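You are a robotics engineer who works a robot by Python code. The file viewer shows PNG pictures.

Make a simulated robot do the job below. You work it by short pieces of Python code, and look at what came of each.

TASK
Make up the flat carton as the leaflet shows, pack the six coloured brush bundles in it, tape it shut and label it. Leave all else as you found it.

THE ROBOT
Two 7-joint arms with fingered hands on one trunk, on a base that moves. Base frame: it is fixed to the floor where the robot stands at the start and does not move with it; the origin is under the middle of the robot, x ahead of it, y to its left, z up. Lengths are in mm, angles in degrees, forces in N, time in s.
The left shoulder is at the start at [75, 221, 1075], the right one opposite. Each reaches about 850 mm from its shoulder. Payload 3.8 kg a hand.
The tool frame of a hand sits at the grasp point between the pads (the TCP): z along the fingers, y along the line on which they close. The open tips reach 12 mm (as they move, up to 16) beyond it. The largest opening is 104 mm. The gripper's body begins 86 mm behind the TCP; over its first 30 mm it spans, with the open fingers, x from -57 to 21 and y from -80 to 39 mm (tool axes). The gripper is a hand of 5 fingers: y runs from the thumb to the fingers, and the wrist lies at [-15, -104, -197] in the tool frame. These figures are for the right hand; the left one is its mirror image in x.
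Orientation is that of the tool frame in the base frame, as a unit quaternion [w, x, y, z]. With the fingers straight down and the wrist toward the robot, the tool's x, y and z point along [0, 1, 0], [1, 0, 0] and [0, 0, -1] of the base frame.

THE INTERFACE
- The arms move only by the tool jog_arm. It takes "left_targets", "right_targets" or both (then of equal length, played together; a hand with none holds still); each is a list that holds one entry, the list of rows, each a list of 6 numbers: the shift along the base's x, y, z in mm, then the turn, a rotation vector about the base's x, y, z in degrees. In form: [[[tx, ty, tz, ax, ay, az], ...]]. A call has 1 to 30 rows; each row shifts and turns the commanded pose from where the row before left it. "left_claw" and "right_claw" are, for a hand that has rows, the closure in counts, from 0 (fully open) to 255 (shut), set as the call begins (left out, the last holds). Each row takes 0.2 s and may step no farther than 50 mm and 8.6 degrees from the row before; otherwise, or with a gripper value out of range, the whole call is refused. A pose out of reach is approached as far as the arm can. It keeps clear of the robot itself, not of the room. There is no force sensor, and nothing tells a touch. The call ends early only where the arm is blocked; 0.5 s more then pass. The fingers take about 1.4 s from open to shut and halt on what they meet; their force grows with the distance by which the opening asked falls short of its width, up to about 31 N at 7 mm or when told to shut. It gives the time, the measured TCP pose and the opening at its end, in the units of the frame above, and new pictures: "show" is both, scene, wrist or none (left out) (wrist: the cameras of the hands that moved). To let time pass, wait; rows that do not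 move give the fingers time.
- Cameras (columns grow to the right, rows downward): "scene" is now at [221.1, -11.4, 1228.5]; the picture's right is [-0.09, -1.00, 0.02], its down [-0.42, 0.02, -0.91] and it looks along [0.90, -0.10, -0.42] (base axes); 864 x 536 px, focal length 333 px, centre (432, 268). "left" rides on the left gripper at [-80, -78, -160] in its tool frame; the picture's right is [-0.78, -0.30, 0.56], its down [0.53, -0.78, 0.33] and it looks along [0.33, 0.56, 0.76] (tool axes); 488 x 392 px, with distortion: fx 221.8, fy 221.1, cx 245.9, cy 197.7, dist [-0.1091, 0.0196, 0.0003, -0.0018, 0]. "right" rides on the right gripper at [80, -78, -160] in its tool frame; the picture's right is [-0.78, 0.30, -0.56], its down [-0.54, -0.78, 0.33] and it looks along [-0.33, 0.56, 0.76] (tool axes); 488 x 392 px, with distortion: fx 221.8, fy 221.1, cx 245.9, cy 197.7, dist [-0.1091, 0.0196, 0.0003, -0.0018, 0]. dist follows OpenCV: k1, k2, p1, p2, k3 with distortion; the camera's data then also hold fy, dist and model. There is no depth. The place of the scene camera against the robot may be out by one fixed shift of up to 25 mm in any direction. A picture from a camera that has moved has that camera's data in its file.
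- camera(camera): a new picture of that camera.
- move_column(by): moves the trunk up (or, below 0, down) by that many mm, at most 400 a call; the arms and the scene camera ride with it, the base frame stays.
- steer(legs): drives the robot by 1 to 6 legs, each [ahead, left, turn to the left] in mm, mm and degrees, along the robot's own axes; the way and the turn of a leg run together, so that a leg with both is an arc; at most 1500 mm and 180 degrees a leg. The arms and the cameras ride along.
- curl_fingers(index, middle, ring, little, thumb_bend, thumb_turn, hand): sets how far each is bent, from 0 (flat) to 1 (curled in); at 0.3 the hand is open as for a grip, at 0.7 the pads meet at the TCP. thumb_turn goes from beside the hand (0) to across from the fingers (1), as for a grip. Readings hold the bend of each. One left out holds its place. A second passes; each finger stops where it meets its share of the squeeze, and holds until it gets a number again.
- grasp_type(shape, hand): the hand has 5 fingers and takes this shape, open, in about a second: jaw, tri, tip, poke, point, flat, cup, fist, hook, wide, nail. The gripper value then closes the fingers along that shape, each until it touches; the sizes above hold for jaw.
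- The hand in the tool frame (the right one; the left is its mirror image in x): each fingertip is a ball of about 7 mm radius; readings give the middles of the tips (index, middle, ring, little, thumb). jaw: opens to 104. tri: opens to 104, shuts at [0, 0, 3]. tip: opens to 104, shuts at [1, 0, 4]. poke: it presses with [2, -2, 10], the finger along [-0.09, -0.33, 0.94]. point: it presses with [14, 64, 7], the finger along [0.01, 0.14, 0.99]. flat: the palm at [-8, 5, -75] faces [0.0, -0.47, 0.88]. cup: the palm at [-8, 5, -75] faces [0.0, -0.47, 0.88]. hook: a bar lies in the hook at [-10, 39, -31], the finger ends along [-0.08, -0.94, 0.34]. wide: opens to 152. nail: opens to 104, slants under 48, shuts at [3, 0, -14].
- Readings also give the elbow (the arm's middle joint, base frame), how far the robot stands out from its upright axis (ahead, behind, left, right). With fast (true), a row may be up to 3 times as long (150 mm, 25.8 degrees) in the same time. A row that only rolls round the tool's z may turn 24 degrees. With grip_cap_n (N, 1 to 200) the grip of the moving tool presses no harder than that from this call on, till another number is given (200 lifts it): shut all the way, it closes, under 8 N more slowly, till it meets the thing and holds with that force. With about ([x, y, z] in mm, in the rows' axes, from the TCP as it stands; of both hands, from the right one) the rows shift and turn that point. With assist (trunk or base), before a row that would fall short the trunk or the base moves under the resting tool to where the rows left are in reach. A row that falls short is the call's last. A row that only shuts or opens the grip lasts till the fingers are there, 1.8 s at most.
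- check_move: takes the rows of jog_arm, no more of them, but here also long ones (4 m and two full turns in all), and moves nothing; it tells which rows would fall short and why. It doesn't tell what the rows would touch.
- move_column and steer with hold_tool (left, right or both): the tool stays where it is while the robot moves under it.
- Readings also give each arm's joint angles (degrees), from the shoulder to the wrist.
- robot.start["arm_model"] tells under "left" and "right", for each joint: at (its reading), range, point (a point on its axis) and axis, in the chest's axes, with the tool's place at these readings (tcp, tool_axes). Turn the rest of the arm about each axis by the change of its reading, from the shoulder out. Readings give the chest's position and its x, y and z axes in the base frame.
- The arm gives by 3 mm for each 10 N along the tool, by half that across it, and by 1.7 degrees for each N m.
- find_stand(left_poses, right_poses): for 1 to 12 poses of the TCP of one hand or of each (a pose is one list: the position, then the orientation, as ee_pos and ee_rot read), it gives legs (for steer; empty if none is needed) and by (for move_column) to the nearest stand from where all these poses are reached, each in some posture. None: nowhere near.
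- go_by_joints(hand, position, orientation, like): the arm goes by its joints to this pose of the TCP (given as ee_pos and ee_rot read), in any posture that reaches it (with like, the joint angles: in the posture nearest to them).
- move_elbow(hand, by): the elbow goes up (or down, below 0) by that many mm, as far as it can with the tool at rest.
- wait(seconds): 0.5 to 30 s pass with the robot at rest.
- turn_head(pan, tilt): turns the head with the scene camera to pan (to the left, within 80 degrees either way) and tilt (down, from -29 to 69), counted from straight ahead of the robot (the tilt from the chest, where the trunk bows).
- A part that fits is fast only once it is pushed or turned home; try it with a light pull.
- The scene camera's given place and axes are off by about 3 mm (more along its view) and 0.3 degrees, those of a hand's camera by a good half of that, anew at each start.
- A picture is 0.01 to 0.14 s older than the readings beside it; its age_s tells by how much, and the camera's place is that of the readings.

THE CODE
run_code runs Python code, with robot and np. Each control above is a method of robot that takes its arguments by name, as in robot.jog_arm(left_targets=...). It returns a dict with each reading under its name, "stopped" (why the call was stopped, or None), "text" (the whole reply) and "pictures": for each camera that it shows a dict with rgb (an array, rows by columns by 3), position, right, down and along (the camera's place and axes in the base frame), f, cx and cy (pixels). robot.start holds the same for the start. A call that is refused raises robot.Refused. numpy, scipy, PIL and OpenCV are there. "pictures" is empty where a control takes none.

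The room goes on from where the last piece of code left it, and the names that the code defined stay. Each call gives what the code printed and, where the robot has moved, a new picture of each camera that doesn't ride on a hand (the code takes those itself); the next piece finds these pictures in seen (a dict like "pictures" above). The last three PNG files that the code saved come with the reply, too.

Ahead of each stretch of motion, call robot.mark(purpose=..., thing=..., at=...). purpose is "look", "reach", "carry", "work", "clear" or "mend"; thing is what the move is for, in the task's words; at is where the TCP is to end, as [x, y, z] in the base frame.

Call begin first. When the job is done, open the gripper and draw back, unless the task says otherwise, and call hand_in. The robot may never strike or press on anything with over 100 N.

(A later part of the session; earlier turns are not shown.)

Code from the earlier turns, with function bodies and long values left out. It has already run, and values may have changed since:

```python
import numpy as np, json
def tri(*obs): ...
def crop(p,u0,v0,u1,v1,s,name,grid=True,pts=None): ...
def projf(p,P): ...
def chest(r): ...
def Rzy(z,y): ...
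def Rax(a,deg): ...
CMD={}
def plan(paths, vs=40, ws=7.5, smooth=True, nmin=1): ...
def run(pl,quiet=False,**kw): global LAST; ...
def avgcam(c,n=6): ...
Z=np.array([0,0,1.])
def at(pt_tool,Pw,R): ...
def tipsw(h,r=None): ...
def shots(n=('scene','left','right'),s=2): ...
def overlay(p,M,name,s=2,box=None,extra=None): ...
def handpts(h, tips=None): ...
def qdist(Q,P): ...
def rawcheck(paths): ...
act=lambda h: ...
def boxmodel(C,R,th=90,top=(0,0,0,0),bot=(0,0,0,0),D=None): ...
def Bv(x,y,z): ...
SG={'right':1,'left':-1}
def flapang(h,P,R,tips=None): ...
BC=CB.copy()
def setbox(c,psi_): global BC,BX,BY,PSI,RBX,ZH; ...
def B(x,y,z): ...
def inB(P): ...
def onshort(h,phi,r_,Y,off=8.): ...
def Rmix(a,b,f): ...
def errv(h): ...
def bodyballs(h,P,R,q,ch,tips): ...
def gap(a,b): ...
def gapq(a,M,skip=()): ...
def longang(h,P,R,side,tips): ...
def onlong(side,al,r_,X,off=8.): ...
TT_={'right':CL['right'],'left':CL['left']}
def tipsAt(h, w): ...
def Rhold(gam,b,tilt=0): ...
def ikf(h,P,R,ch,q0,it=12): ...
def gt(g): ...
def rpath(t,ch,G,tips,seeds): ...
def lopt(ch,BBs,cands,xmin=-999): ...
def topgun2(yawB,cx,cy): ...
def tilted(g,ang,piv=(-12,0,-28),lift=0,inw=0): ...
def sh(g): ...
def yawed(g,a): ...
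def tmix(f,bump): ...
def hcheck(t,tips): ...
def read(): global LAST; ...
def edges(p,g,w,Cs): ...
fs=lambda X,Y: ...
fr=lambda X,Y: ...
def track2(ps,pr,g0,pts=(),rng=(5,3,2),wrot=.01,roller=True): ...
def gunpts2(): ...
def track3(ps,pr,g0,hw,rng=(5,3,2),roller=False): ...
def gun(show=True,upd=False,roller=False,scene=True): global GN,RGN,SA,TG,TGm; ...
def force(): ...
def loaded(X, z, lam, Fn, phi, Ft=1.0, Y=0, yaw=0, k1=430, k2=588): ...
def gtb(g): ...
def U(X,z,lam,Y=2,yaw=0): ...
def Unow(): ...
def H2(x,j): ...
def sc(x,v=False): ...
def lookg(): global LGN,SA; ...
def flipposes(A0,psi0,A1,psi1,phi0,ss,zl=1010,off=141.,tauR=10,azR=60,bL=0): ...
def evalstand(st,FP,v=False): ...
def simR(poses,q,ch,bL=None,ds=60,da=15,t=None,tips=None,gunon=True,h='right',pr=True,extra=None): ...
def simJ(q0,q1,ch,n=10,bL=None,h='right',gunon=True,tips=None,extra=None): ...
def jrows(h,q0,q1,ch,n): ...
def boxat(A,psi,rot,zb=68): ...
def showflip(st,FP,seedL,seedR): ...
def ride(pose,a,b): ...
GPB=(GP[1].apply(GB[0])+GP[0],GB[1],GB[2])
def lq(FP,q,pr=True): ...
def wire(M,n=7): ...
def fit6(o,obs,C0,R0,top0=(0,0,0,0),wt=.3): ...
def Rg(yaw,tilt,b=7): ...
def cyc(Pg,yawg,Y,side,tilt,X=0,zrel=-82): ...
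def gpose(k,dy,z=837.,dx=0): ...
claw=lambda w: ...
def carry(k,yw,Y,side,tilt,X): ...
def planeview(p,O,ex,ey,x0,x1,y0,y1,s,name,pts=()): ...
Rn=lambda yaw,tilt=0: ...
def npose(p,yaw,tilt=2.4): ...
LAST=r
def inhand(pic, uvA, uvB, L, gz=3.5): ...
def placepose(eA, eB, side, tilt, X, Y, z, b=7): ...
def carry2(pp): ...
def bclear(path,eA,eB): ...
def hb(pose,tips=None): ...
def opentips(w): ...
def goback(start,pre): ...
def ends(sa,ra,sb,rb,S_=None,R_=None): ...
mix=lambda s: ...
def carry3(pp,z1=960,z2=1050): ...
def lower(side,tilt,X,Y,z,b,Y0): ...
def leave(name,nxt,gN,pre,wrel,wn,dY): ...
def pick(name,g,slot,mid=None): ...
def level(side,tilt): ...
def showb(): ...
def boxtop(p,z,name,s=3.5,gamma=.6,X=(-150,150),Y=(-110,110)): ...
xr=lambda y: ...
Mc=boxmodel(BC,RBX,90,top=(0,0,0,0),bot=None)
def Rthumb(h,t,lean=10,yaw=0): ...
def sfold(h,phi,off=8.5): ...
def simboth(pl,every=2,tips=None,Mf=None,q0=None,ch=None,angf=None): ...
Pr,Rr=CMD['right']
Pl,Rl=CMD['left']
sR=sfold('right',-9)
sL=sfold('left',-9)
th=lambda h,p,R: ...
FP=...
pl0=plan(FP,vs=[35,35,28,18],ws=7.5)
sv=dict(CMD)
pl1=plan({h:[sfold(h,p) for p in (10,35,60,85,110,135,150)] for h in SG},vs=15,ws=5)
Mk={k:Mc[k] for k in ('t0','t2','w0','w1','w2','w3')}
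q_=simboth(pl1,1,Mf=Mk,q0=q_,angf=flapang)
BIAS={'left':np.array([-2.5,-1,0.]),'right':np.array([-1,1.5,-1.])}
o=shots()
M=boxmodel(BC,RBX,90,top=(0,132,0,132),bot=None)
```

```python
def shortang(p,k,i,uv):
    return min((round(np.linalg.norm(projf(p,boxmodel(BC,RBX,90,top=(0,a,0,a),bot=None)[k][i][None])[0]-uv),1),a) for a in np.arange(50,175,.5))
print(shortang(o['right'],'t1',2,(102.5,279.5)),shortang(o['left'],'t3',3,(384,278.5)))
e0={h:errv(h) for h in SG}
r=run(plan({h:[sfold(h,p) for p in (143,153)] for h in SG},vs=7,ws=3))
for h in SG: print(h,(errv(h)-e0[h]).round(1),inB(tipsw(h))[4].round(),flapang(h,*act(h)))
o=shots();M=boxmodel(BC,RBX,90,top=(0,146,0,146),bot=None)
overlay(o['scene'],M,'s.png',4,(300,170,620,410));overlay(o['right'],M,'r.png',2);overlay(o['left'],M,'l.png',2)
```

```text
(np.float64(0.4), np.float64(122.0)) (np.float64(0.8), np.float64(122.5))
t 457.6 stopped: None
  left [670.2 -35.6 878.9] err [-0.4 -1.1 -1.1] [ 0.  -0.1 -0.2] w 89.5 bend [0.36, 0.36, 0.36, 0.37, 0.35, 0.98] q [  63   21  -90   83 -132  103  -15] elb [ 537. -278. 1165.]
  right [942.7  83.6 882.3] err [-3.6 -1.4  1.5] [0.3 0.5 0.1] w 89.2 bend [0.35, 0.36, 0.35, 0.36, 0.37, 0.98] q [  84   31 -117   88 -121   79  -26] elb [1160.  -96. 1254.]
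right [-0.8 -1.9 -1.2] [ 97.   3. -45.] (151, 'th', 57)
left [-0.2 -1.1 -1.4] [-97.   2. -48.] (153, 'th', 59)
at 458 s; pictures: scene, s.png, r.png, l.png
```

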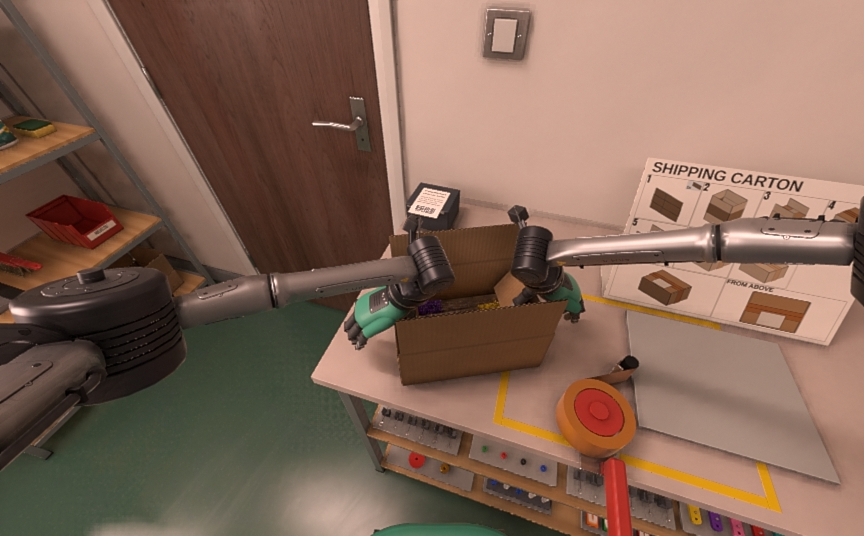

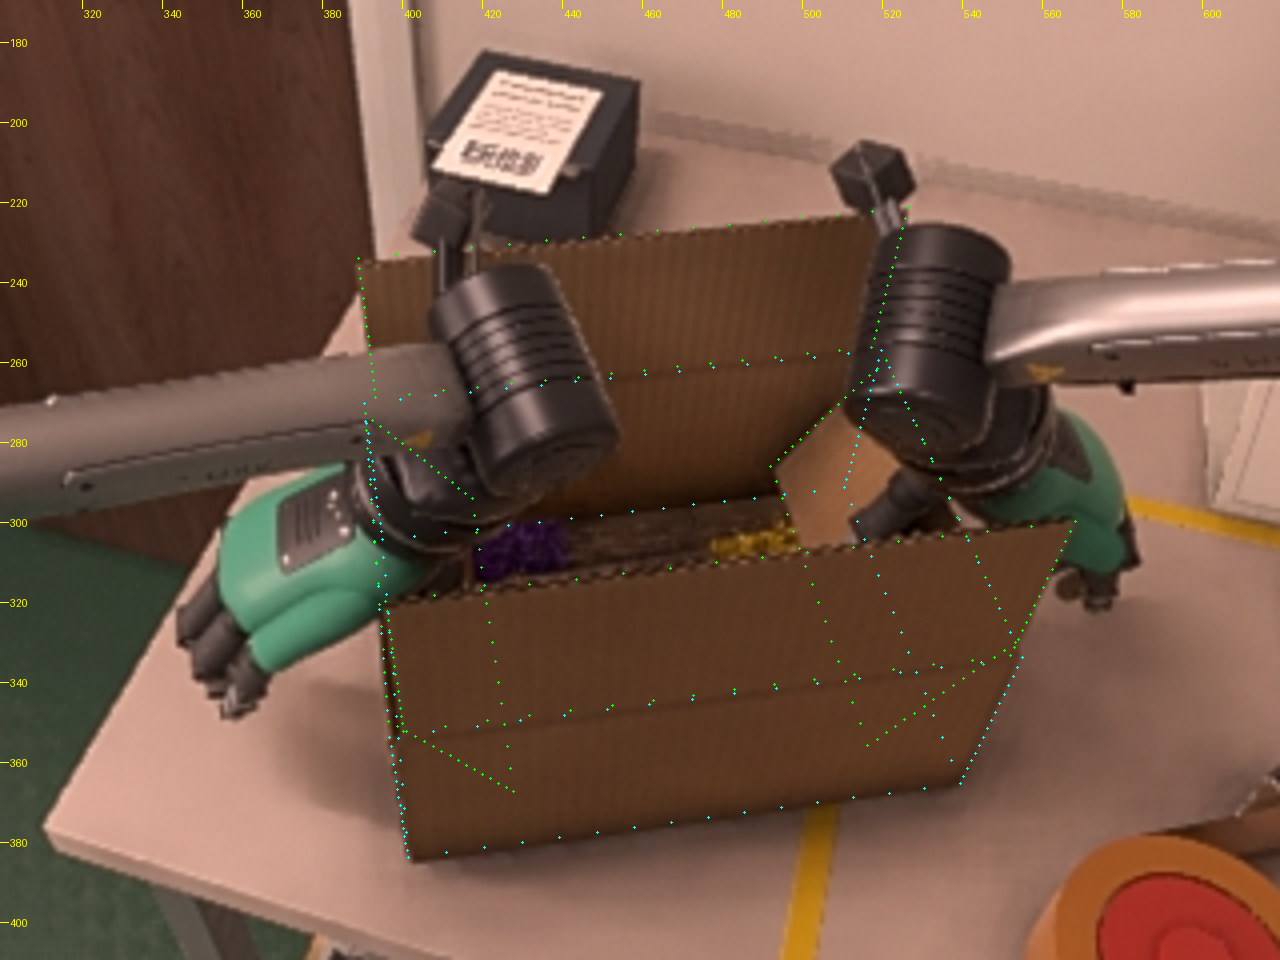

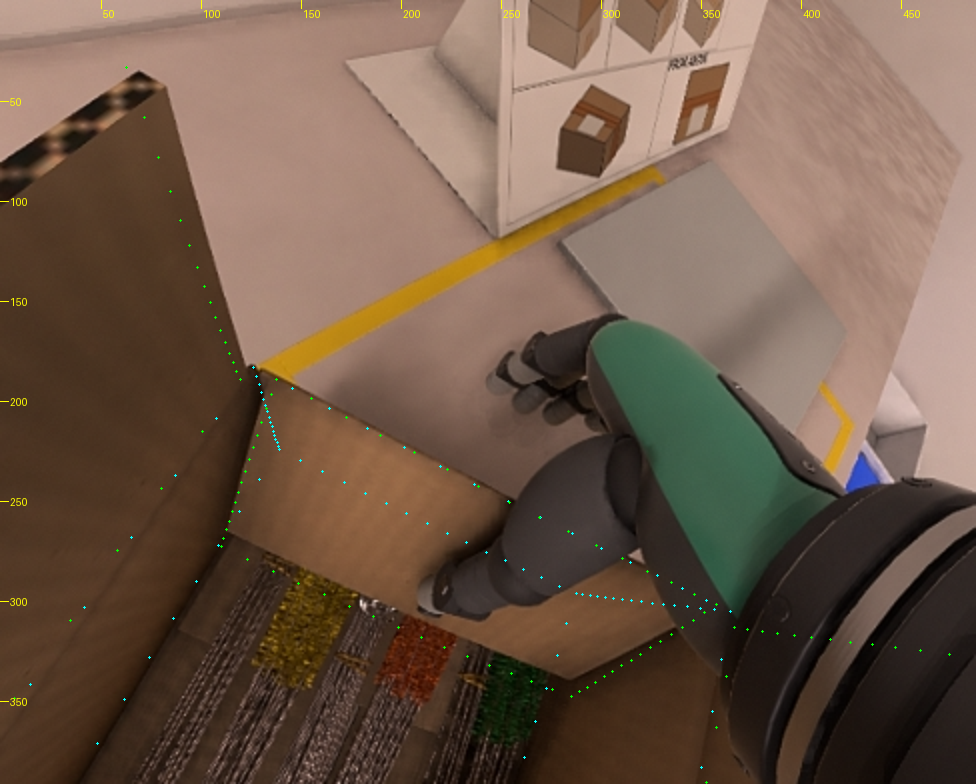

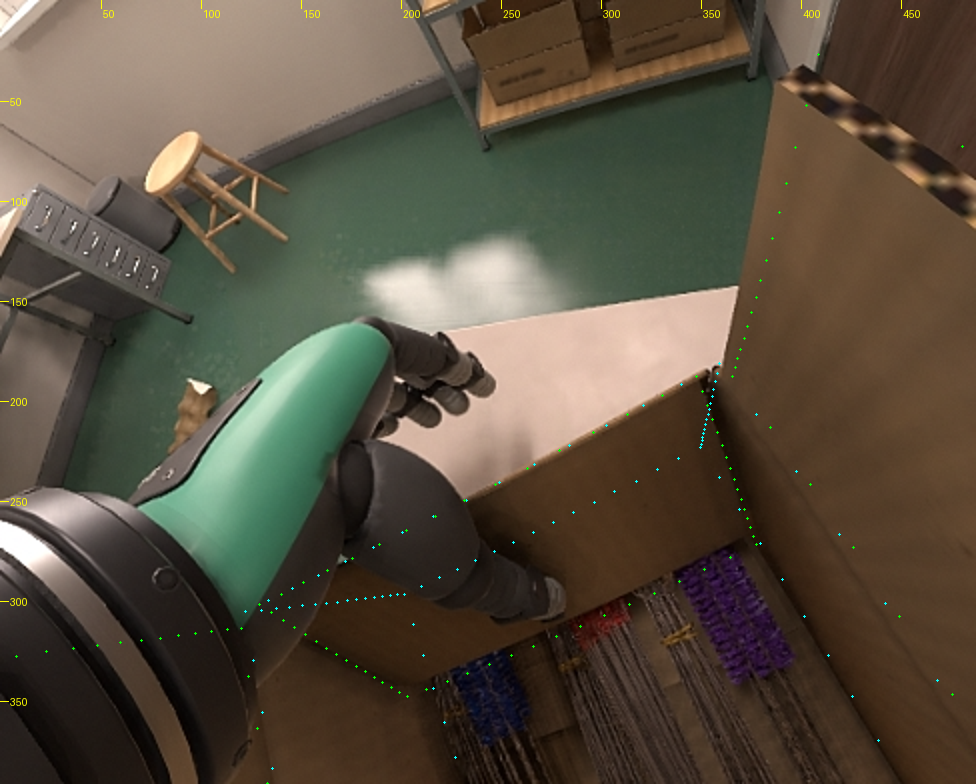

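```python
T29={h:tipsAt(h,29) for h in SG};T52={h:TT_[h].copy() for h in SG}
SIDE={'left':-1,'right':1};XC={'left':-76,'right':4}
BIAS={'left':np.array([-1,-.5,0.]),'right':np.array([-1.5,1,0.])}
def Rlong(h,al):
    if h=='left': return Rhold(np.interp(al,[0,60,90],[-86,-82,-76]),4,np.interp(al,[0,45,70,89],[34,28,20,9]))
    return Rax(BY,16)*Rhold(90,0,np.interp(al,[0,45,70,89],[30,26,20,16]))
def lfold(h,al):
    side=SIDE[h];R=Rlong(h,al);c,rad,_n=handpts(h,T29[h]);Q=boxmodel(BC,RBX,top=(al,None,al,None),bot=None)['t2' if side>0 else 't0']
    for off in np.arange(40,2,-.25):
        P,_=at(T29[h][1],onlong(side,al,65,XC[h],off),R)
        if (qdist(Q,R.apply(c)+P)-rad).min()<0: break
    return P-BIAS[h],R
for h in SG:
    for al in (0,45,89):
        P,R=lfold(h,al);print(h,al,inB(R.apply(T29[h])+P).round().astype(int).tolist(),'wrist',inB(R.apply([-15*SG[h],-104,-197])+P).round())
```

```text
right 0 [[-11, 99, 73], [5, 99, 68], [21, 102, 66], [40, 107, 73], [3, 49, 100]] wrist [[ 75.  84. 298.]]
right 45 [[-11, 51, 60], [5, 50, 55], [21, 53, 53], [40, 58, 60], [2, -1, 83]] wrist [[ 75.  19. 283.]]
right 89 [[-11, 26, 19], [5, 26, 14], [21, 28, 13], [40, 31, 20], [-1, -30, 33]] wrist [[ 72. -46. 233.]]
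left 0 [[-91, -103, 67], [-75, -100, 68], [-58, -103, 71], [-43, -108, 83], [-91, -54, 101]] wrist [[ -87. -104.  309.]]
left 45 [[-91, -55, 54], [-75, -52, 55], [-58, -53, 58], [-43, -57, 71], [-94, -3, 83]] wrist [[-90. -31. 294.]]
left 89 [[-91, -32, 13], [-75, -27, 13], [-58, -26, 18], [-44, -23, 32], [-100, 26, 23]] wrist [[-109.   67.  232.]]
at 458 s; pictures: none, as the robot has not moved
```

```python
def mid(h,a,b_,f,p,k=1):
    R=Rmix(a[1],b_[1],f);return (B(*p),R)
FP={}
for h in SG:
    s=SG[h];a=sfold(h,80);c=lfold(h,-7);cB=inB(c[0])[0]
    FP[h]=[sfold(h,125),sfold(h,100),(a[0]+[0,0,6],a[1]),mid(h,a,c,.22,(s*112,-4*(h=='left')+8*(h=='right'),95)),mid(h,a,c,.62,((s*112+cB[0])/2,cB[1]*.55,140)),mid(h,a,c,.95,(cB[0],cB[1]+SIDE[h]*4,128)),c]
plA=plan(FP,vs=[14,16,18,36,38,36,22],ws=8)
N=len(plA['left']);k0=next(i for i in range(N) if inB(plA['left'][i][0])[0][2]>40);print(N,k0)
tipsf={h:(lambda i,h=h:T52[h] if i<k0+1 else T29[h] if i>k0+3 else (T52[h]+T29[h])/2) for h in SG}
Mq=boxmodel(BC,RBX,90,top=(0,88,0,88),bot=None)
q_=simboth(plA,1,tips=tipsf,Mf=lambda i,h:Mk if i<k0 else Mq)
sv=dict(CMD);CMD.update({h:FP[h][-1] for h in SG})
plB=plan({h:[lfold(h,a) for a in (10,30,50,70,89)] for h in SG},vs=13,ws=5);CMD.update(sv)
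q_=simboth(plB,1,tips=T29,Mf={k:Mq[k] for k in('t1','t3','w1','w3')},q0=q_,angf=lambda h,P,R,T:(longang(h,P,R,SIDE[h],T),longang(h,P,R,-SIDE[h],T)))
print(rawcheck({h:plA[h][1::2]+[plA[h][-1]]+plB[h] for h in SG}))
```

```text
18 5
0 r [139   3 -45] [  85   32 -115   89 -120   78  -27] e0  (12, 'cuff', 't0') | l [-136    5  -45] [  64   21  -88   84 -132  102  -15] e0  (14, 'cuff', 't0') (48, 'wrist', 'wrist') 99
1 r [129   4 -36] [  85   34 -114   91 -118   77  -29] e0  (17, 'palm', 't0') | l [-127    6  -35] [  64   22  -87   86 -131  101  -15] e0  (19, 'f3', 'w3') (55, 'wrist', 'wrist') 106
2 r [122   5 -21] [  86   37 -112   93 -116   75  -31] e0  (18, 'palm', 't0') | l [-120    7  -21] [  64   25  -85   90 -129   99  -16] e0  (19, 'palm', 't0') (73, 'wrist', 'wrist') 112
3 r [122   5  -5] [  88   40 -111   95 -113   73  -34] e0  (22, 'palm', 't0') | l [-120    7   -4] [  64   28  -82   93 -128   97  -16] e0  (24, 'palm', 't0') (102, 'wrist', 'wrist') 118
4 r [122   6  18] [  90   42 -109   97 -110   72  -39] e0  (26, 'f0', 'w1') | l [-120    7   19] [  65   29  -80   96 -125   99  -14] e0  (24, 'f1', 'w3') (121, 'wrist', 'wrist') 130
5 r [118   6  57] [  93   45 -108  100 -107   73  -48] e0  (35, 'f1', 't1') | l [-117    3   57] [  66   29  -76   98 -122  104   -6] e0  (28, 'f3', 't0') (124, 'wrist', 'wrist') 156
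6 r [113   8  91] [  96   46 -106  101 -104   74  -58] e0  (58, 'f0', 't2') | l [-113   -3   91] [  67   28  -72  100 -118  109    3] e0  (27, 'f3', 't0') (124, 'wrist', 'wrist') 188
7 r [107  11 107] [  97   46 -104  100 -101   73  -67] e0  (48, 'f0', 't2') | l [-110   -9  107] [  67   27  -69  101 -116  112   11] e0  (17, 'f3', 't0') (125, 'wrist', 'wrist') 207
8 r [ 96  18 120] [  98   45 -103   97  -98   72  -76] e0  (36, 'f0', 't2') | l [-107  -17  120] [  70   27  -70  102 -112  112   22] e0  (13, 'f3', 't0') (124, 'wrist', 'wrist') 226
9 r [ 84  27 130] [  98   43 -102   94  -95   72  -85] e0  (35, 'f0', 't2') | l [-105  -27  130] [  71   27  -70  103 -108  111   31] e0  (20, 'f2', 't0') (122, 'wrist', 'wrist') 244
10 r [ 70  36 137] [  97   40 -100   89  -93   71  -94] e0  (31, 'f1', 't2') | l [-103  -38  137] [  71   27  -69  105 -106  111   41] e0  (23, 'f1', 't0') (120, 'wrist', 'cam') 262
11 r [ 56  46 140] [  96   37  -99   85  -90   70 -104] e0  (27, 'f1', 't2') | l [-100  -48  140] [  70   27  -68  106 -105  111   50] e0  (21, 'f2', 't0') (120, 'wrist', 'cam') 277
12 r [ 40  58 139] [  95   32  -98   78  -87   70 -114] e0  (23, 'f1', 't2') | l [-97 -60 139] [  68   26  -67  108 -104  111   60] e0  (19, 'f1', 't0') (121, 'th', 'th') 293
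13 r [ 22  72 137] [  93   27  -96   70  -84   70 -125] e0  (15, 'f2', 't2') | l [-93 -75 137] [  66   26  -66  110 -105  110   69] e0  (16, 'f0', 't0') (124, 'th', 'th') 312
14 r [  6  83 133] [  92   21  -95   62  -82   71 -136] e0  (14, 'f2', 't2') | l [-90 -87 133] [  65   26  -65  112 -105  109   79] e0  (18, 'f0', 't0') (133, 'th', 'th') 326
15 r [ -1  88 128] [  90   17  -93   55  -80   72 -147] e0  (15, 'f1', 't2') | l [-88 -92 128] [  63   26  -65  113 -107  107   86] e0  (18, 'f1', 't0') (136, 'wrist', 'fore') 328
16 r [ -1  87 113] [  89   17  -93   53  -79   71 -150] e0  (9, 'f1', 't2') | l [-88 -91 112] [  61   26  -65  113 -109  105   88] e0  (12, 'f1', 't0') (136, 'wrist', 'fore') 317
17 r [-1 84 86] [  86   16  -94   52  -80   69 -154] e0  (7, 'f1', 't2') | l [-88 -88  85] [  59   27  -67  111 -112  102   88] e0  (8, 'f1', 't0') (135, 'wrist', 'fore') 300
0 r [-1 72 88] [  87   20  -94   59  -81   68 -150] e0 ((4, 'f1', 65), None) (60, 'f2', 't1') | l [-89 -76  86] [  60   26  -66  109 -111  102   86] e0 ((4, 'f1', 65), None) (59, 'f0', 't3') (113, 'wrist', 'cam') 292
1 r [-1 60 88] [  87   23  -95   65  -82   67 -147] e0 ((14, 'f1', 66), None) (58, 'f2', 't1') | l [-89 -63  86] [  60   26  -66  106 -110  102   84] e0 ((14, 'f1', 66), None) (57, 'f0', 't3') (84, 'wrist', 'cam') 284
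2 r [-1 48 85] [  87   26  -96   71  -84   65 -143] e0 ((25, 'f1', 65), None) (56, 'f2', 't1') | l [-89 -51  83] [  61   25  -65  102 -109  102   82] e0 ((25, 'f1', 65), None) (55, 'f0', 't3') (56, 'wrist', 'cam') 274
3 r [-1 37 80] [  87   29  -97   76  -86   63 -140] e0 ((35, 'f1', 66), None) (52, 'f2', 't1') | l [-89 -40  78] [  61   24  -65   98 -108  101   80] e0 ((35, 'f1', 66), None) (51, 'f0', 't3') (30, 'wrist', 'cam') 264
4 r [-1 26 73] [  87   31  -98   81  -88   61 -137] e0 ((45, 'f1', 66), None) (46, 'f2', 't1') | l [-90 -30  71] [  61   23  -65   94 -107  101   78] e0 ((45, 'f1', 66), None) (44, 'f0', 't3') (8, 'wrist', 'cam') 253
5 r [-1 18 65] [  87   33  -99   85  -91   58 -134] e0 ((55, 'f1', 66), None) (39, 'f2', 't1') | l [-90 -21  62] [  61   22  -64   89 -106  101   76] e0 ((55, 'f1', 66), None) (37, 'f0', 't3') (-6, 'wrist', 'cam') 243
6 r [-2 10 55] [  86   35 -100   89  -95   55 -130] e0 ((65, 'f2', 63), None) (32, 'f2', 't1') | l [-90 -14  52] [  61   21  -64   84 -104  100   73] e0 ((65, 'f1', 66), None) (28, 'f0', 't3') (-6, 'cuff', 'cam') 232
7 r [-2  5 46] [  86   36 -101   92  -99   52 -126] e0 ((73, 'f2', 63), (60, 'th', 86)) (24, 'f3', 't1') | l [-91  -9  42] [  61   19  -63   79 -102  101   71] e0 ((73, 'f1', 65), (64, 'th', 85)) (19, 'f0', 't3') (-1, 'cuff', 'cam') 224
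8 r [-2  1 37] [  85   37 -102   94 -103   50 -123] e0 ((82, 'f2', 63), (65, 'th', 77)) (16, 'f3', 't1') | l [-92  -5  31] [  61   17  -63   72 -100  101   69] e0 ((81, 'f0', 61), (71, 'th', 76)) (11, 'f0', 't3') (14, 'cuff', 'cam') 217
9 r [-2 -1 28] [  85   38 -103   96 -107   48 -121] e0 ((89, 'f2', 63), (72, 'th', 70)) (8, 'f3', 't1') | l [-93  -3  21] [ 61  15 -62  65 -97 102  66] e0 ((89, 'f0', 61), (81, 'th', 69)) (3, 'f0', 't3') (28, 'f3', 'th') 211
every row is in reach
at 458 s; pictures: scene
```

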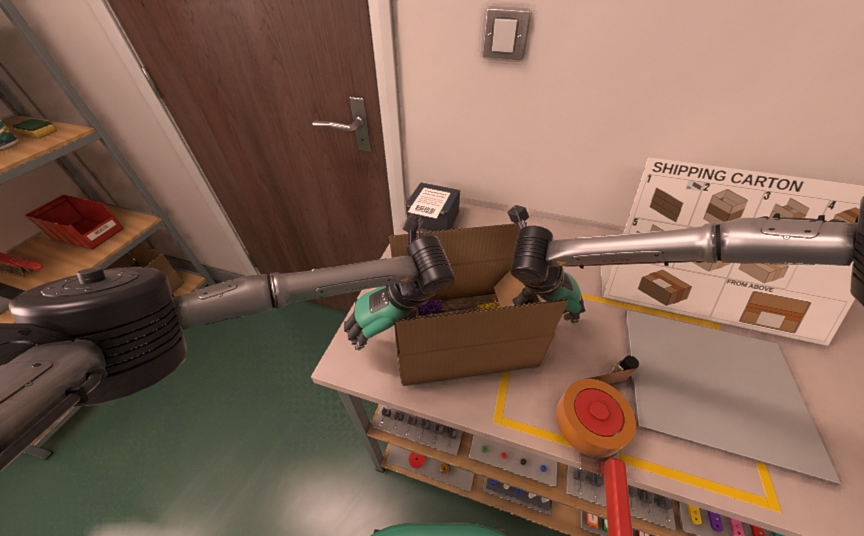

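```python
XC={'left':-76,'right':9}
def Rlong(h,al):
    if h=='left': return Rhold(np.interp(al,[0,60,90],[-86,-82,-76]),np.interp(al,[0,60,90],[4,8,5]),np.interp(al,[0,45,70,89],[34,28,20,9]))
    return Rax(BY,np.interp(al,[0,50],[16,21]))*Rhold(90,0,np.interp(al,[0,45,70,89],[28,25,20,16]))
FP={}
for h in SG:
    s=SG[h];a=sfold(h,80);c=lfold(h,-7);cB=inB(c[0])[0]
    FP[h]=[sfold(h,125),sfold(h,100),(a[0]+[0,0,6],a[1]),mid(h,a,c,.22,(s*112,-4*(h=='left')+8*(h=='right'),100)),mid(h,a,c,.62,((s*112+cB[0])/2,cB[1]*.55,144)),mid(h,a,c,.95,(cB[0],cB[1]+SIDE[h]*5,132)),c]
plA=plan(FP,vs=[14,16,18,36,38,36,22],ws=8)
N=len(plA['left']);k0=next(i for i in range(N) if inB(plA['left'][i][0])[0][2]>40)
q_=simboth(plA,3,tips=tipsf,Mf=lambda i,h:Mk if i<k0 else Mq)
sv=dict(CMD);CMD.update({h:FP[h][-1] for h in SG})
plB=plan({h:[lfold(h,a) for a in (10,30,50,70,89)] for h in SG},vs=13,ws=5);CMD.update(sv)
q_=simboth(plB,1,tips=T29,Mf={k:Mq[k] for k in('t1','t3','w1','w3')},q0=q_,angf=lambda h,P,R,T:(longang(h,P,R,SIDE[h],T),))
t_=rawcheck({h:plA[h][1::2]+[plA[h][-1]]+plB[h] for h in SG});print(t_);assert 'every row' in t_
robot.mark(purpose='clear',thing='carton short flaps',at=plA['right'][k0][0].round().tolist())
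r=run({h:plA[h][:k0+1] for h in SG})
o=shots()
overlay(o['scene'],Mq,'s.png',4,(300,170,620,410));overlay(o['right'],Mq,'r.png',2);overlay(o['left'],Mq,'l.png',2)
```

```text
0 r [139   3 -45] [  85   32 -115   89 -120   78  -27] e0  (12, 'cuff', 't0') | l [-136    5  -45] [  64   21  -88   84 -132  102  -15] e0  (14, 'cuff', 't0') (48, 'wrist', 'wrist') 99
3 r [122   5  -4] [  88   40 -110   95 -113   73  -34] e0  (23, 'palm', 't0') | l [-120    7   -4] [  64   28  -82   94 -128   97  -16] e0  (24, 'palm', 't0') (103, 'wrist', 'wrist') 119
6 r [113   8  97] [  97   47 -105  101 -104   74  -58] e0  (58, 'f0', 't2') | l [-113   -3   97] [  68   28  -71  100 -118  110    3] e0  (26, 'f3', 't0') (123, 'wrist', 'wrist') 194
9 r [ 83  27 136] [  98   43 -102   94  -96   71  -85] e0  (39, 'f0', 't2') | l [-105  -28  136] [  72   27  -70  104 -107  111   33] e0  (25, 'f2', 't0') (120, 'wrist', 'cam') 249
12 r [ 41  59 143] [  95   33  -98   79  -88   69 -114] e0  (26, 'f1', 't2') | l [-97 -62 143] [  69   26  -67  109 -104  111   61] e0  (22, 'f1', 't0') (123, 'wrist', 'cam') 298
15 r [  4  89 131] [  91   20  -94   58  -81   70 -146] e0  (19, 'f1', 't2') | l [-88 -93 131] [  64   26  -65  113 -106  107   87] e0  (21, 'f1', 't0') (142, 'wrist', 'fore') 327
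17 r [ 4 84 86] [  86   19  -94   56  -81   67 -152] e0  (7, 'f1', 't2') | l [-88 -88  85] [  60   27  -68  111 -111  101   88] e0  (8, 'f1', 't0') (135, 'wrist', 'cam') 296
0 r [ 4 71 87] [  87   22  -94   63  -82   66 -149] e0 ((4, 'f1', 65),) (58, 'f2', 't1') | l [-89 -76  86] [  60   27  -67  109 -110  101   86] e0 ((4, 'f1', 65),) (58, 'f0', 't3') (110, 'wrist', 'cam') 288
1 r [ 5 59 87] [  87   26  -95   68  -82   64 -146] e0 ((14, 'f1', 66),) (57, 'f2', 't1') | l [-89 -63  86] [  60   27  -66  106 -109  101   84] e0 ((14, 'f1', 66),) (57, 'f0', 't3') (85, 'wrist', 'cam') 280
2 r [ 5 47 84] [  86   29  -95   74  -83   62 -144] e0 ((25, 'f1', 65),) (54, 'f2', 't1') | l [-90 -51  83] [  61   26  -65  103 -108  100   82] e0 ((25, 'f1', 65),) (54, 'f0', 't3') (62, 'wrist', 'cam') 269
3 r [ 5 36 80] [  86   32  -95   78  -84   60 -142] e0 ((35, 'f1', 66),) (50, 'f2', 't1') | l [-90 -40  78] [  60   26  -65   99 -107   99   80] e0 ((35, 'f1', 66),) (50, 'f0', 't3') (45, 'wrist', 'cam') 259
4 r [ 5 26 73] [  85   34  -96   82  -86   58 -140] e0 ((45, 'f1', 66),) (43, 'f2', 't1') | l [-90 -30  70] [  60   25  -64   96 -106   98   77] e0 ((45, 'f1', 66),) (43, 'f0', 't3') (33, 'wrist', 'cam') 249
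5 r [ 5 18 66] [  84   36  -97   86  -88   55 -138] e0 ((55, 'f2', 62),) (37, 'f2', 't1') | l [-91 -22  62] [  60   25  -64   92 -105   98   75] e0 ((55, 'f1', 66),) (36, 'f0', 't3') (27, 'wrist', 'cam') 239
6 r [ 5 11 56] [  84   38  -98   90  -92   52 -134] e0 ((65, 'f2', 62),) (29, 'f2', 't1') | l [-91 -14  51] [  60   23  -63   86 -103   98   73] e0 ((65, 'f1', 66),) (27, 'f0', 't3') (25, 'cuff', 'cam') 229
7 r [ 5  5 47] [  84   40  -99   92  -95   49 -131] e0 ((74, 'f2', 62),) (22, 'f2', 't1') | l [-92  -9  41] [  60   21  -63   81 -101   98   70] e0 ((74, 'f0', 61),) (18, 'f0', 't3') (28, 'cuff', 'cam') 221
8 r [ 4  2 39] [  83   41 -100   94  -99   47 -128] e0 ((82, 'f2', 63),) (15, 'f3', 't1') | l [-92  -5  31] [ 60  19 -63  74 -98  99  68] e0 ((81, 'f0', 61),) (10, 'f0', 't3') (37, 'f3', 'th') 214
9 r [ 4 -1 30] [  82   41 -101   96 -103   45 -125] e0 ((89, 'f2', 63),) (7, 'f3', 't1') | l [-93  -3  21] [ 61  16 -62  66 -96 101  66] e0 ((89, 'f0', 61),) (3, 'f0', 't3') (36, 'f3', 'th') 208
every row is in reach
t 459.6 stopped: None
  left [699.  -23.8 995.1] err [-1.9 -0.6  1.2] [ 0.  -0.  -0.3] w 89.4 bend [0.36, 0.36, 0.36, 0.37, 0.35, 0.98] q [  68   30  -77   99 -120  104   -5] elb [ 495. -290. 1202.]
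  right [912.4  73.9 994.6] err [-1.6 -0.6  0.8] [0.4 0.3 0. ] w 90.0 bend [0.35, 0.36, 0.35, 0.36, 0.36, 0.98] q [  93   46 -106  100 -108   74  -48] elb [1226. -112. 1298.]
at 460 s; pictures: scene, s.png, r.png, l.png
```

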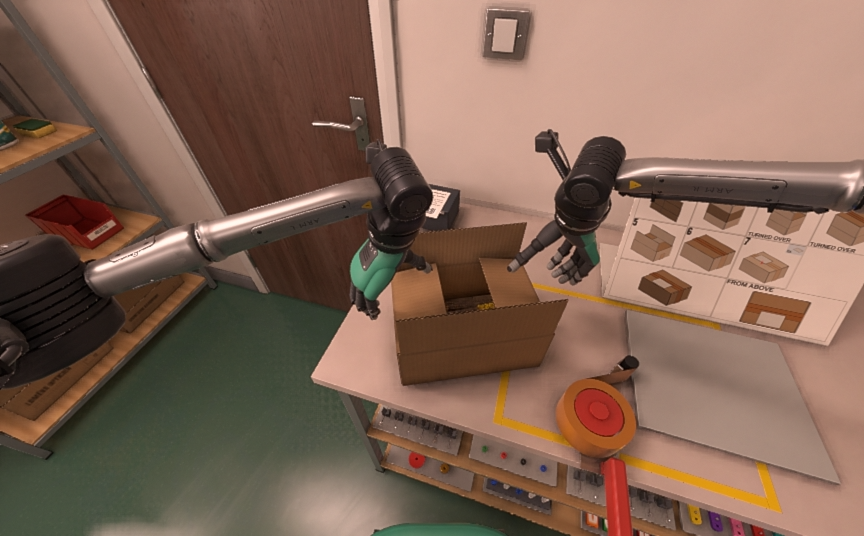

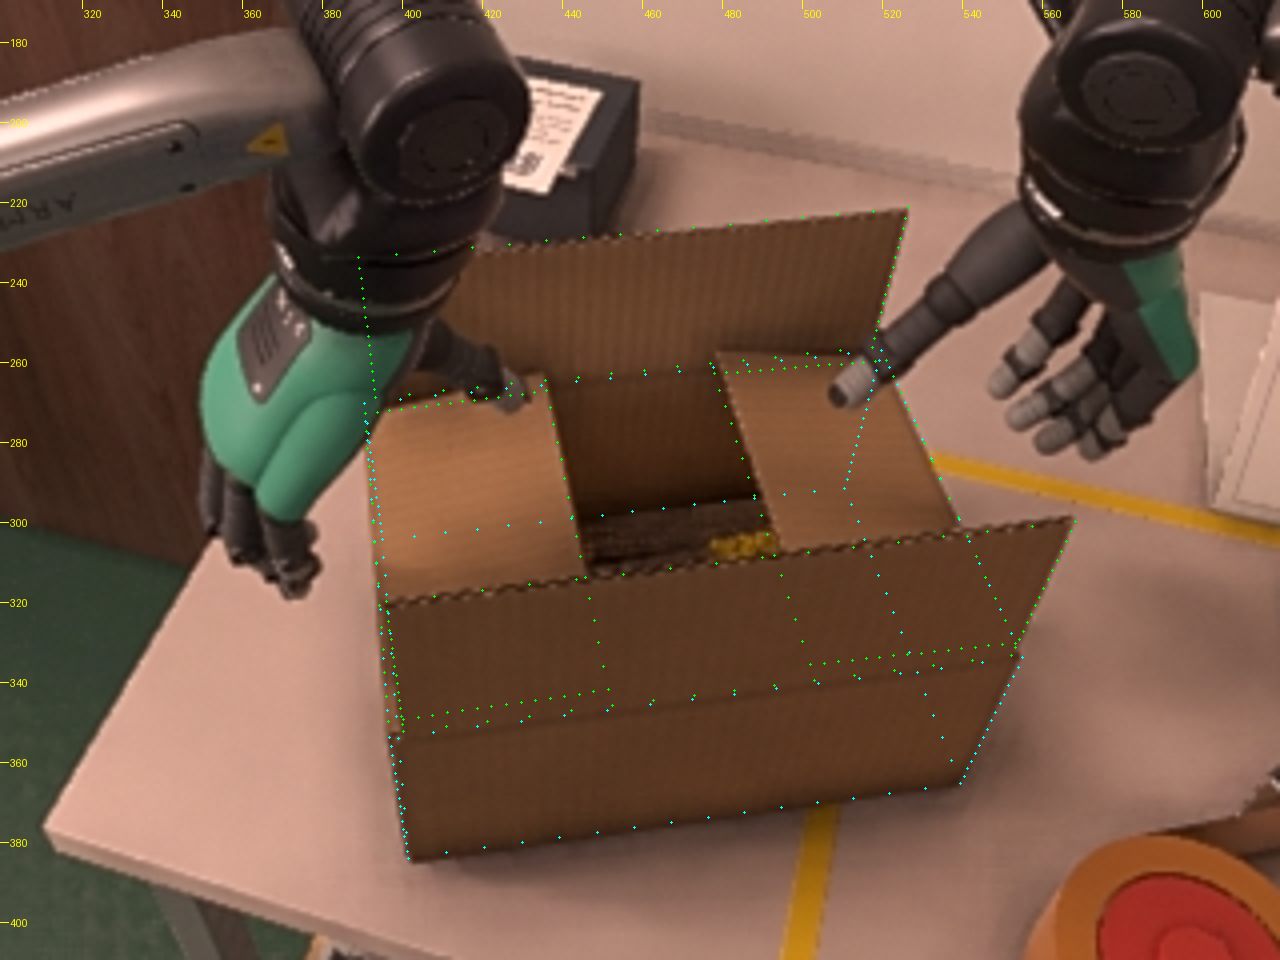

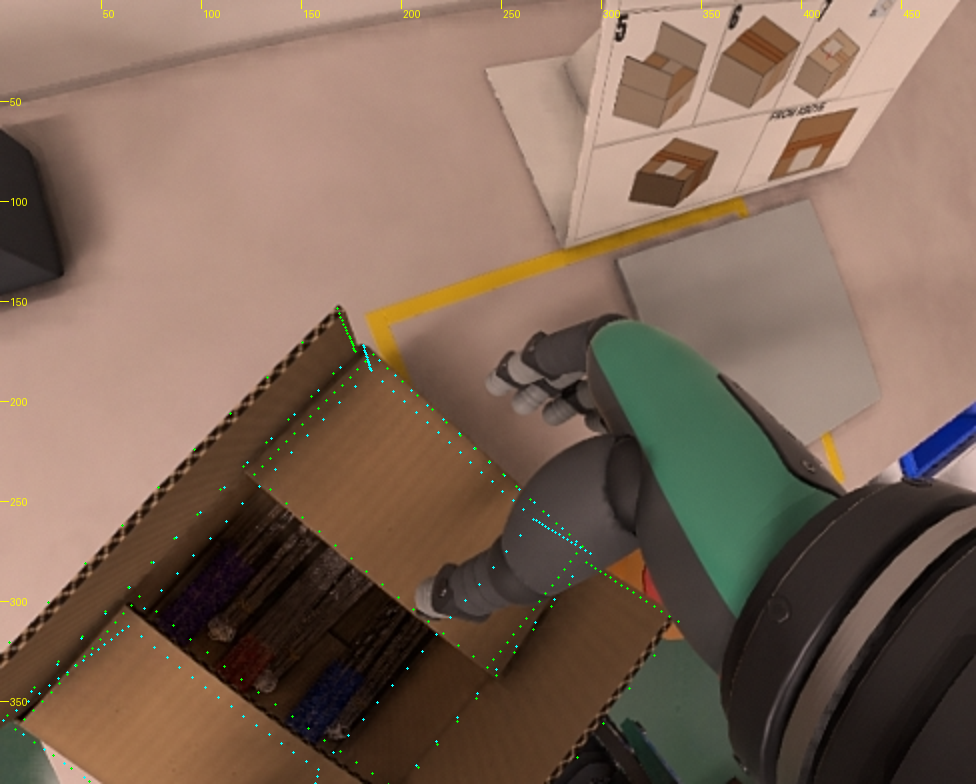

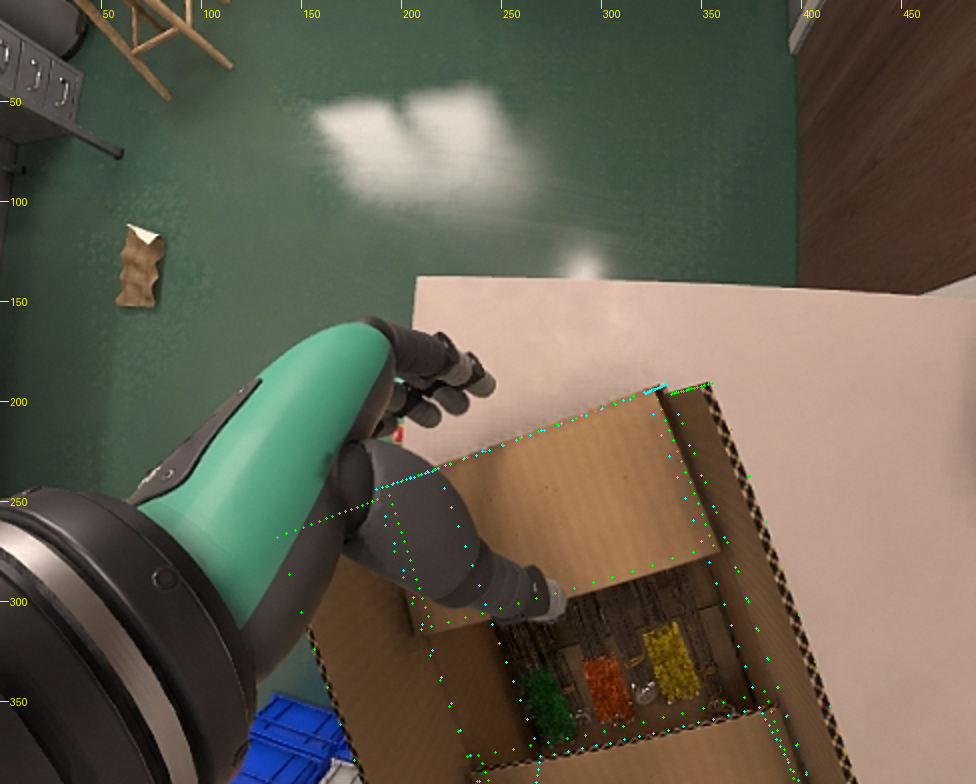

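```python
oa={c:avgcam(c,5) for c in('scene','right','left')}
crop(oa['scene'],420,240,540,290,10,'s.png');crop(oa['right'],40,160,200,320,6,'r.png');crop(oa['left'],310,180,410,380,5,'l.png')
```

```text
at 460 s; pictures: s.png, r.png, l.png
```

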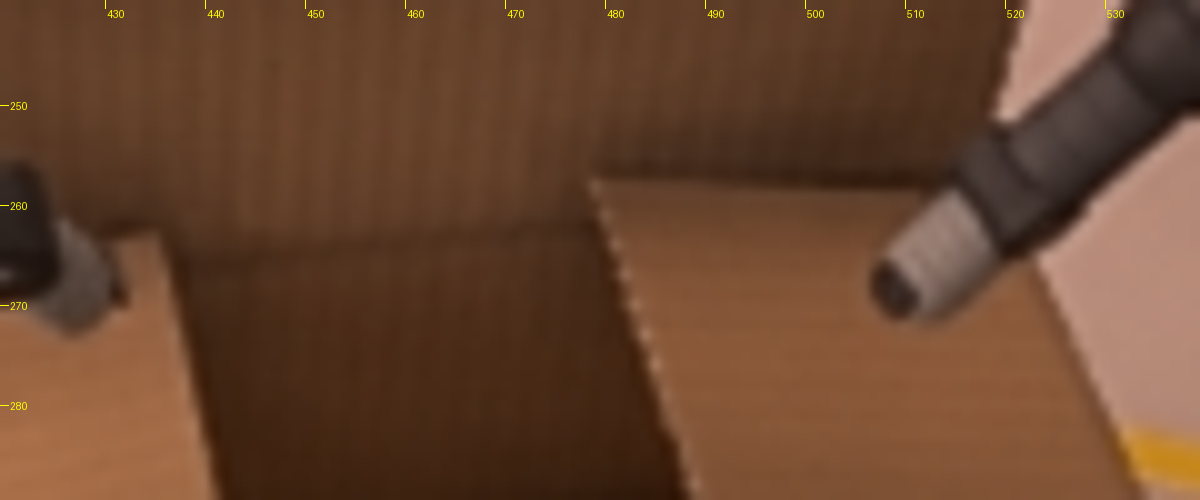

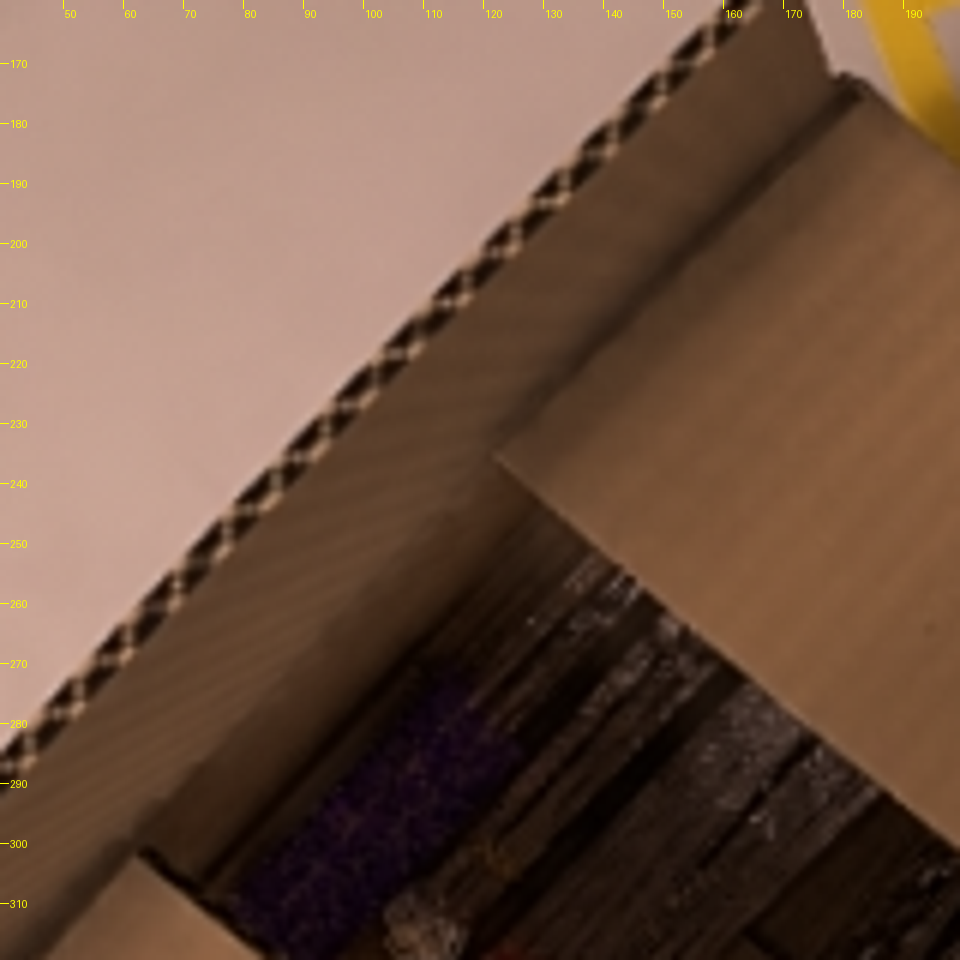

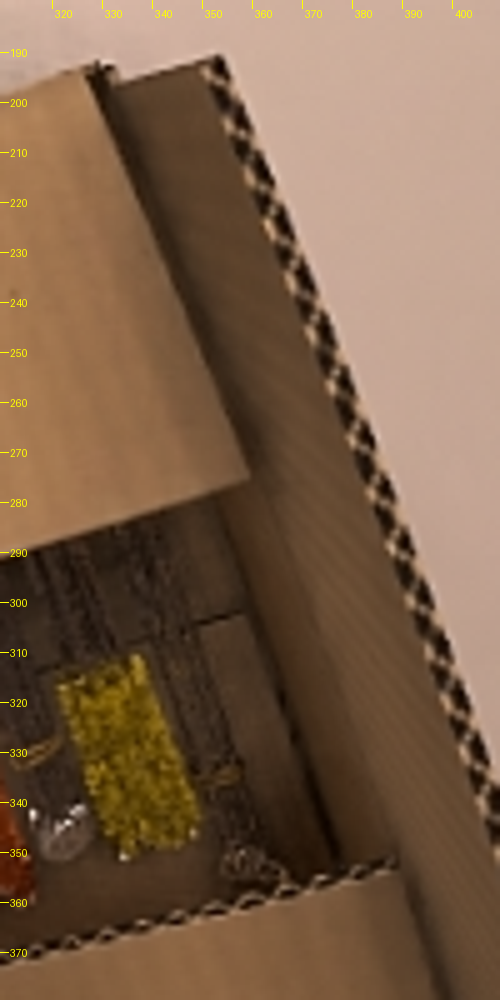

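```python
for nm,obs in [('right tip far',[(oa['scene'],478.7,257.3),(oa['right'],122,235.3),(oa['left'],389,353)]),('left tip far',[(oa['scene'],435.2,262.7),(oa['right'],62.5,302),(oa['left'],360,275)])]:
    X_,rr=tri(*obs);print(nm,inB(X_).round(1),rr);X_,rr=tri(*obs[1:]);print(nm,inB(X_).round(1),rr)
print(shortang(oa['scene'],'t1',2,(478.7,257.3)),shortang(oa['scene'],'t3',3,(435.2,262.7)))
X_,rr=tri((oa['scene'],526,223),(oa['right'],169.5,153.5));print(inB(X_).round(1),rr)
X_,rr=tri((oa['scene'],518.5,258),(oa['right'],181,172.5));print(inB(X_).round(1),rr)
```

```text
right tip far [[43.4 87.5 15.8]] [0.6, 0.5, 0.2]
right tip far [[43.8 87.4 15.4]] [0.0, 0.0]
left tip far [[-43.3  85.6  14.7]] [1.0, 0.7, 0.4]
left tip far [[-42.8  85.5  14.4]] [0.2, 0.2]
(np.float64(1.1), np.float64(78.5)) (np.float64(0.3), np.float64(79.5))
[[127.1  93.2  88.3]] [0.7, 0.7]
[[131.1  93.1  -3.8]] [1.1, 1.1]
at 460 s; pictures: none, as the robot has not moved
```

```python
BIAS={'left':np.array([-1,-.5,0.]),'right':np.array([-2.5,0,1.])}
for h in SG: print(gapq(bodyballs(h,*sfold(h,159),LAST[h+'_joint angles'],chest(LAST),T52[h]),Mk))
robot.mark(purpose='mend',thing='carton short flaps',at=sfold('right',159)[0].round().tolist())
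r=run(plan({h:[sfold(h,p) for p in (80,105,130,150)] for h in SG},vs=[20,16,14,10],ws=5),quiet=True)
e0={h:errv(h) for h in SG}
r=run(plan({h:[sfold(h,159)] for h in SG},vs=4,ws=3))
for h in SG: print(h,(errv(h)-e0[h]).round(1),inB(tipsw(h))[4].round(),flapang(h,*act(h)))
o=shots();M=boxmodel(BC,RBX,90,top=(0,156,0,156),bot=None)
overlay(o['scene'],M,'s.png',4,(300,170,620,410));overlay(o['right'],M,'r.png',3,(60,140,380,392));overlay(o['left'],M,'l.png',3,(130,140,450,392))
```

```text
(10, 'cuff', 't0')
(11, 'cuff', 't0')
t 463.1 stopped: None
  left [665.8 -38.1 879.1] err [ 1.7 -0.8  1. ] [ 0.3 -0.7 -0. ] w 91.1 bend [0.36, 0.36, 0.36, 0.37, 0.34, 0.98] q [  65   22  -92   84 -130  102  -14] elb [ 534. -281. 1170.]
  right [951.   89.7 877.4] err [-2.   1.   0.6] [0.1 0.3 0.2] w 90.0 bend [0.35, 0.36, 0.35, 0.36, 0.36, 0.98] q [  84   32 -117   87 -122   79  -27] elb [1162.  -94. 1253.]
right [ 0.  -0.4 -1.4] [104.   4. -49.] (159, 'th', 57)
left [2.5 0.3 0.6] [-98.   2. -46.] (152, 'th', 57)
at 463 s; pictures: scene, s.png, r.png, l.png
```

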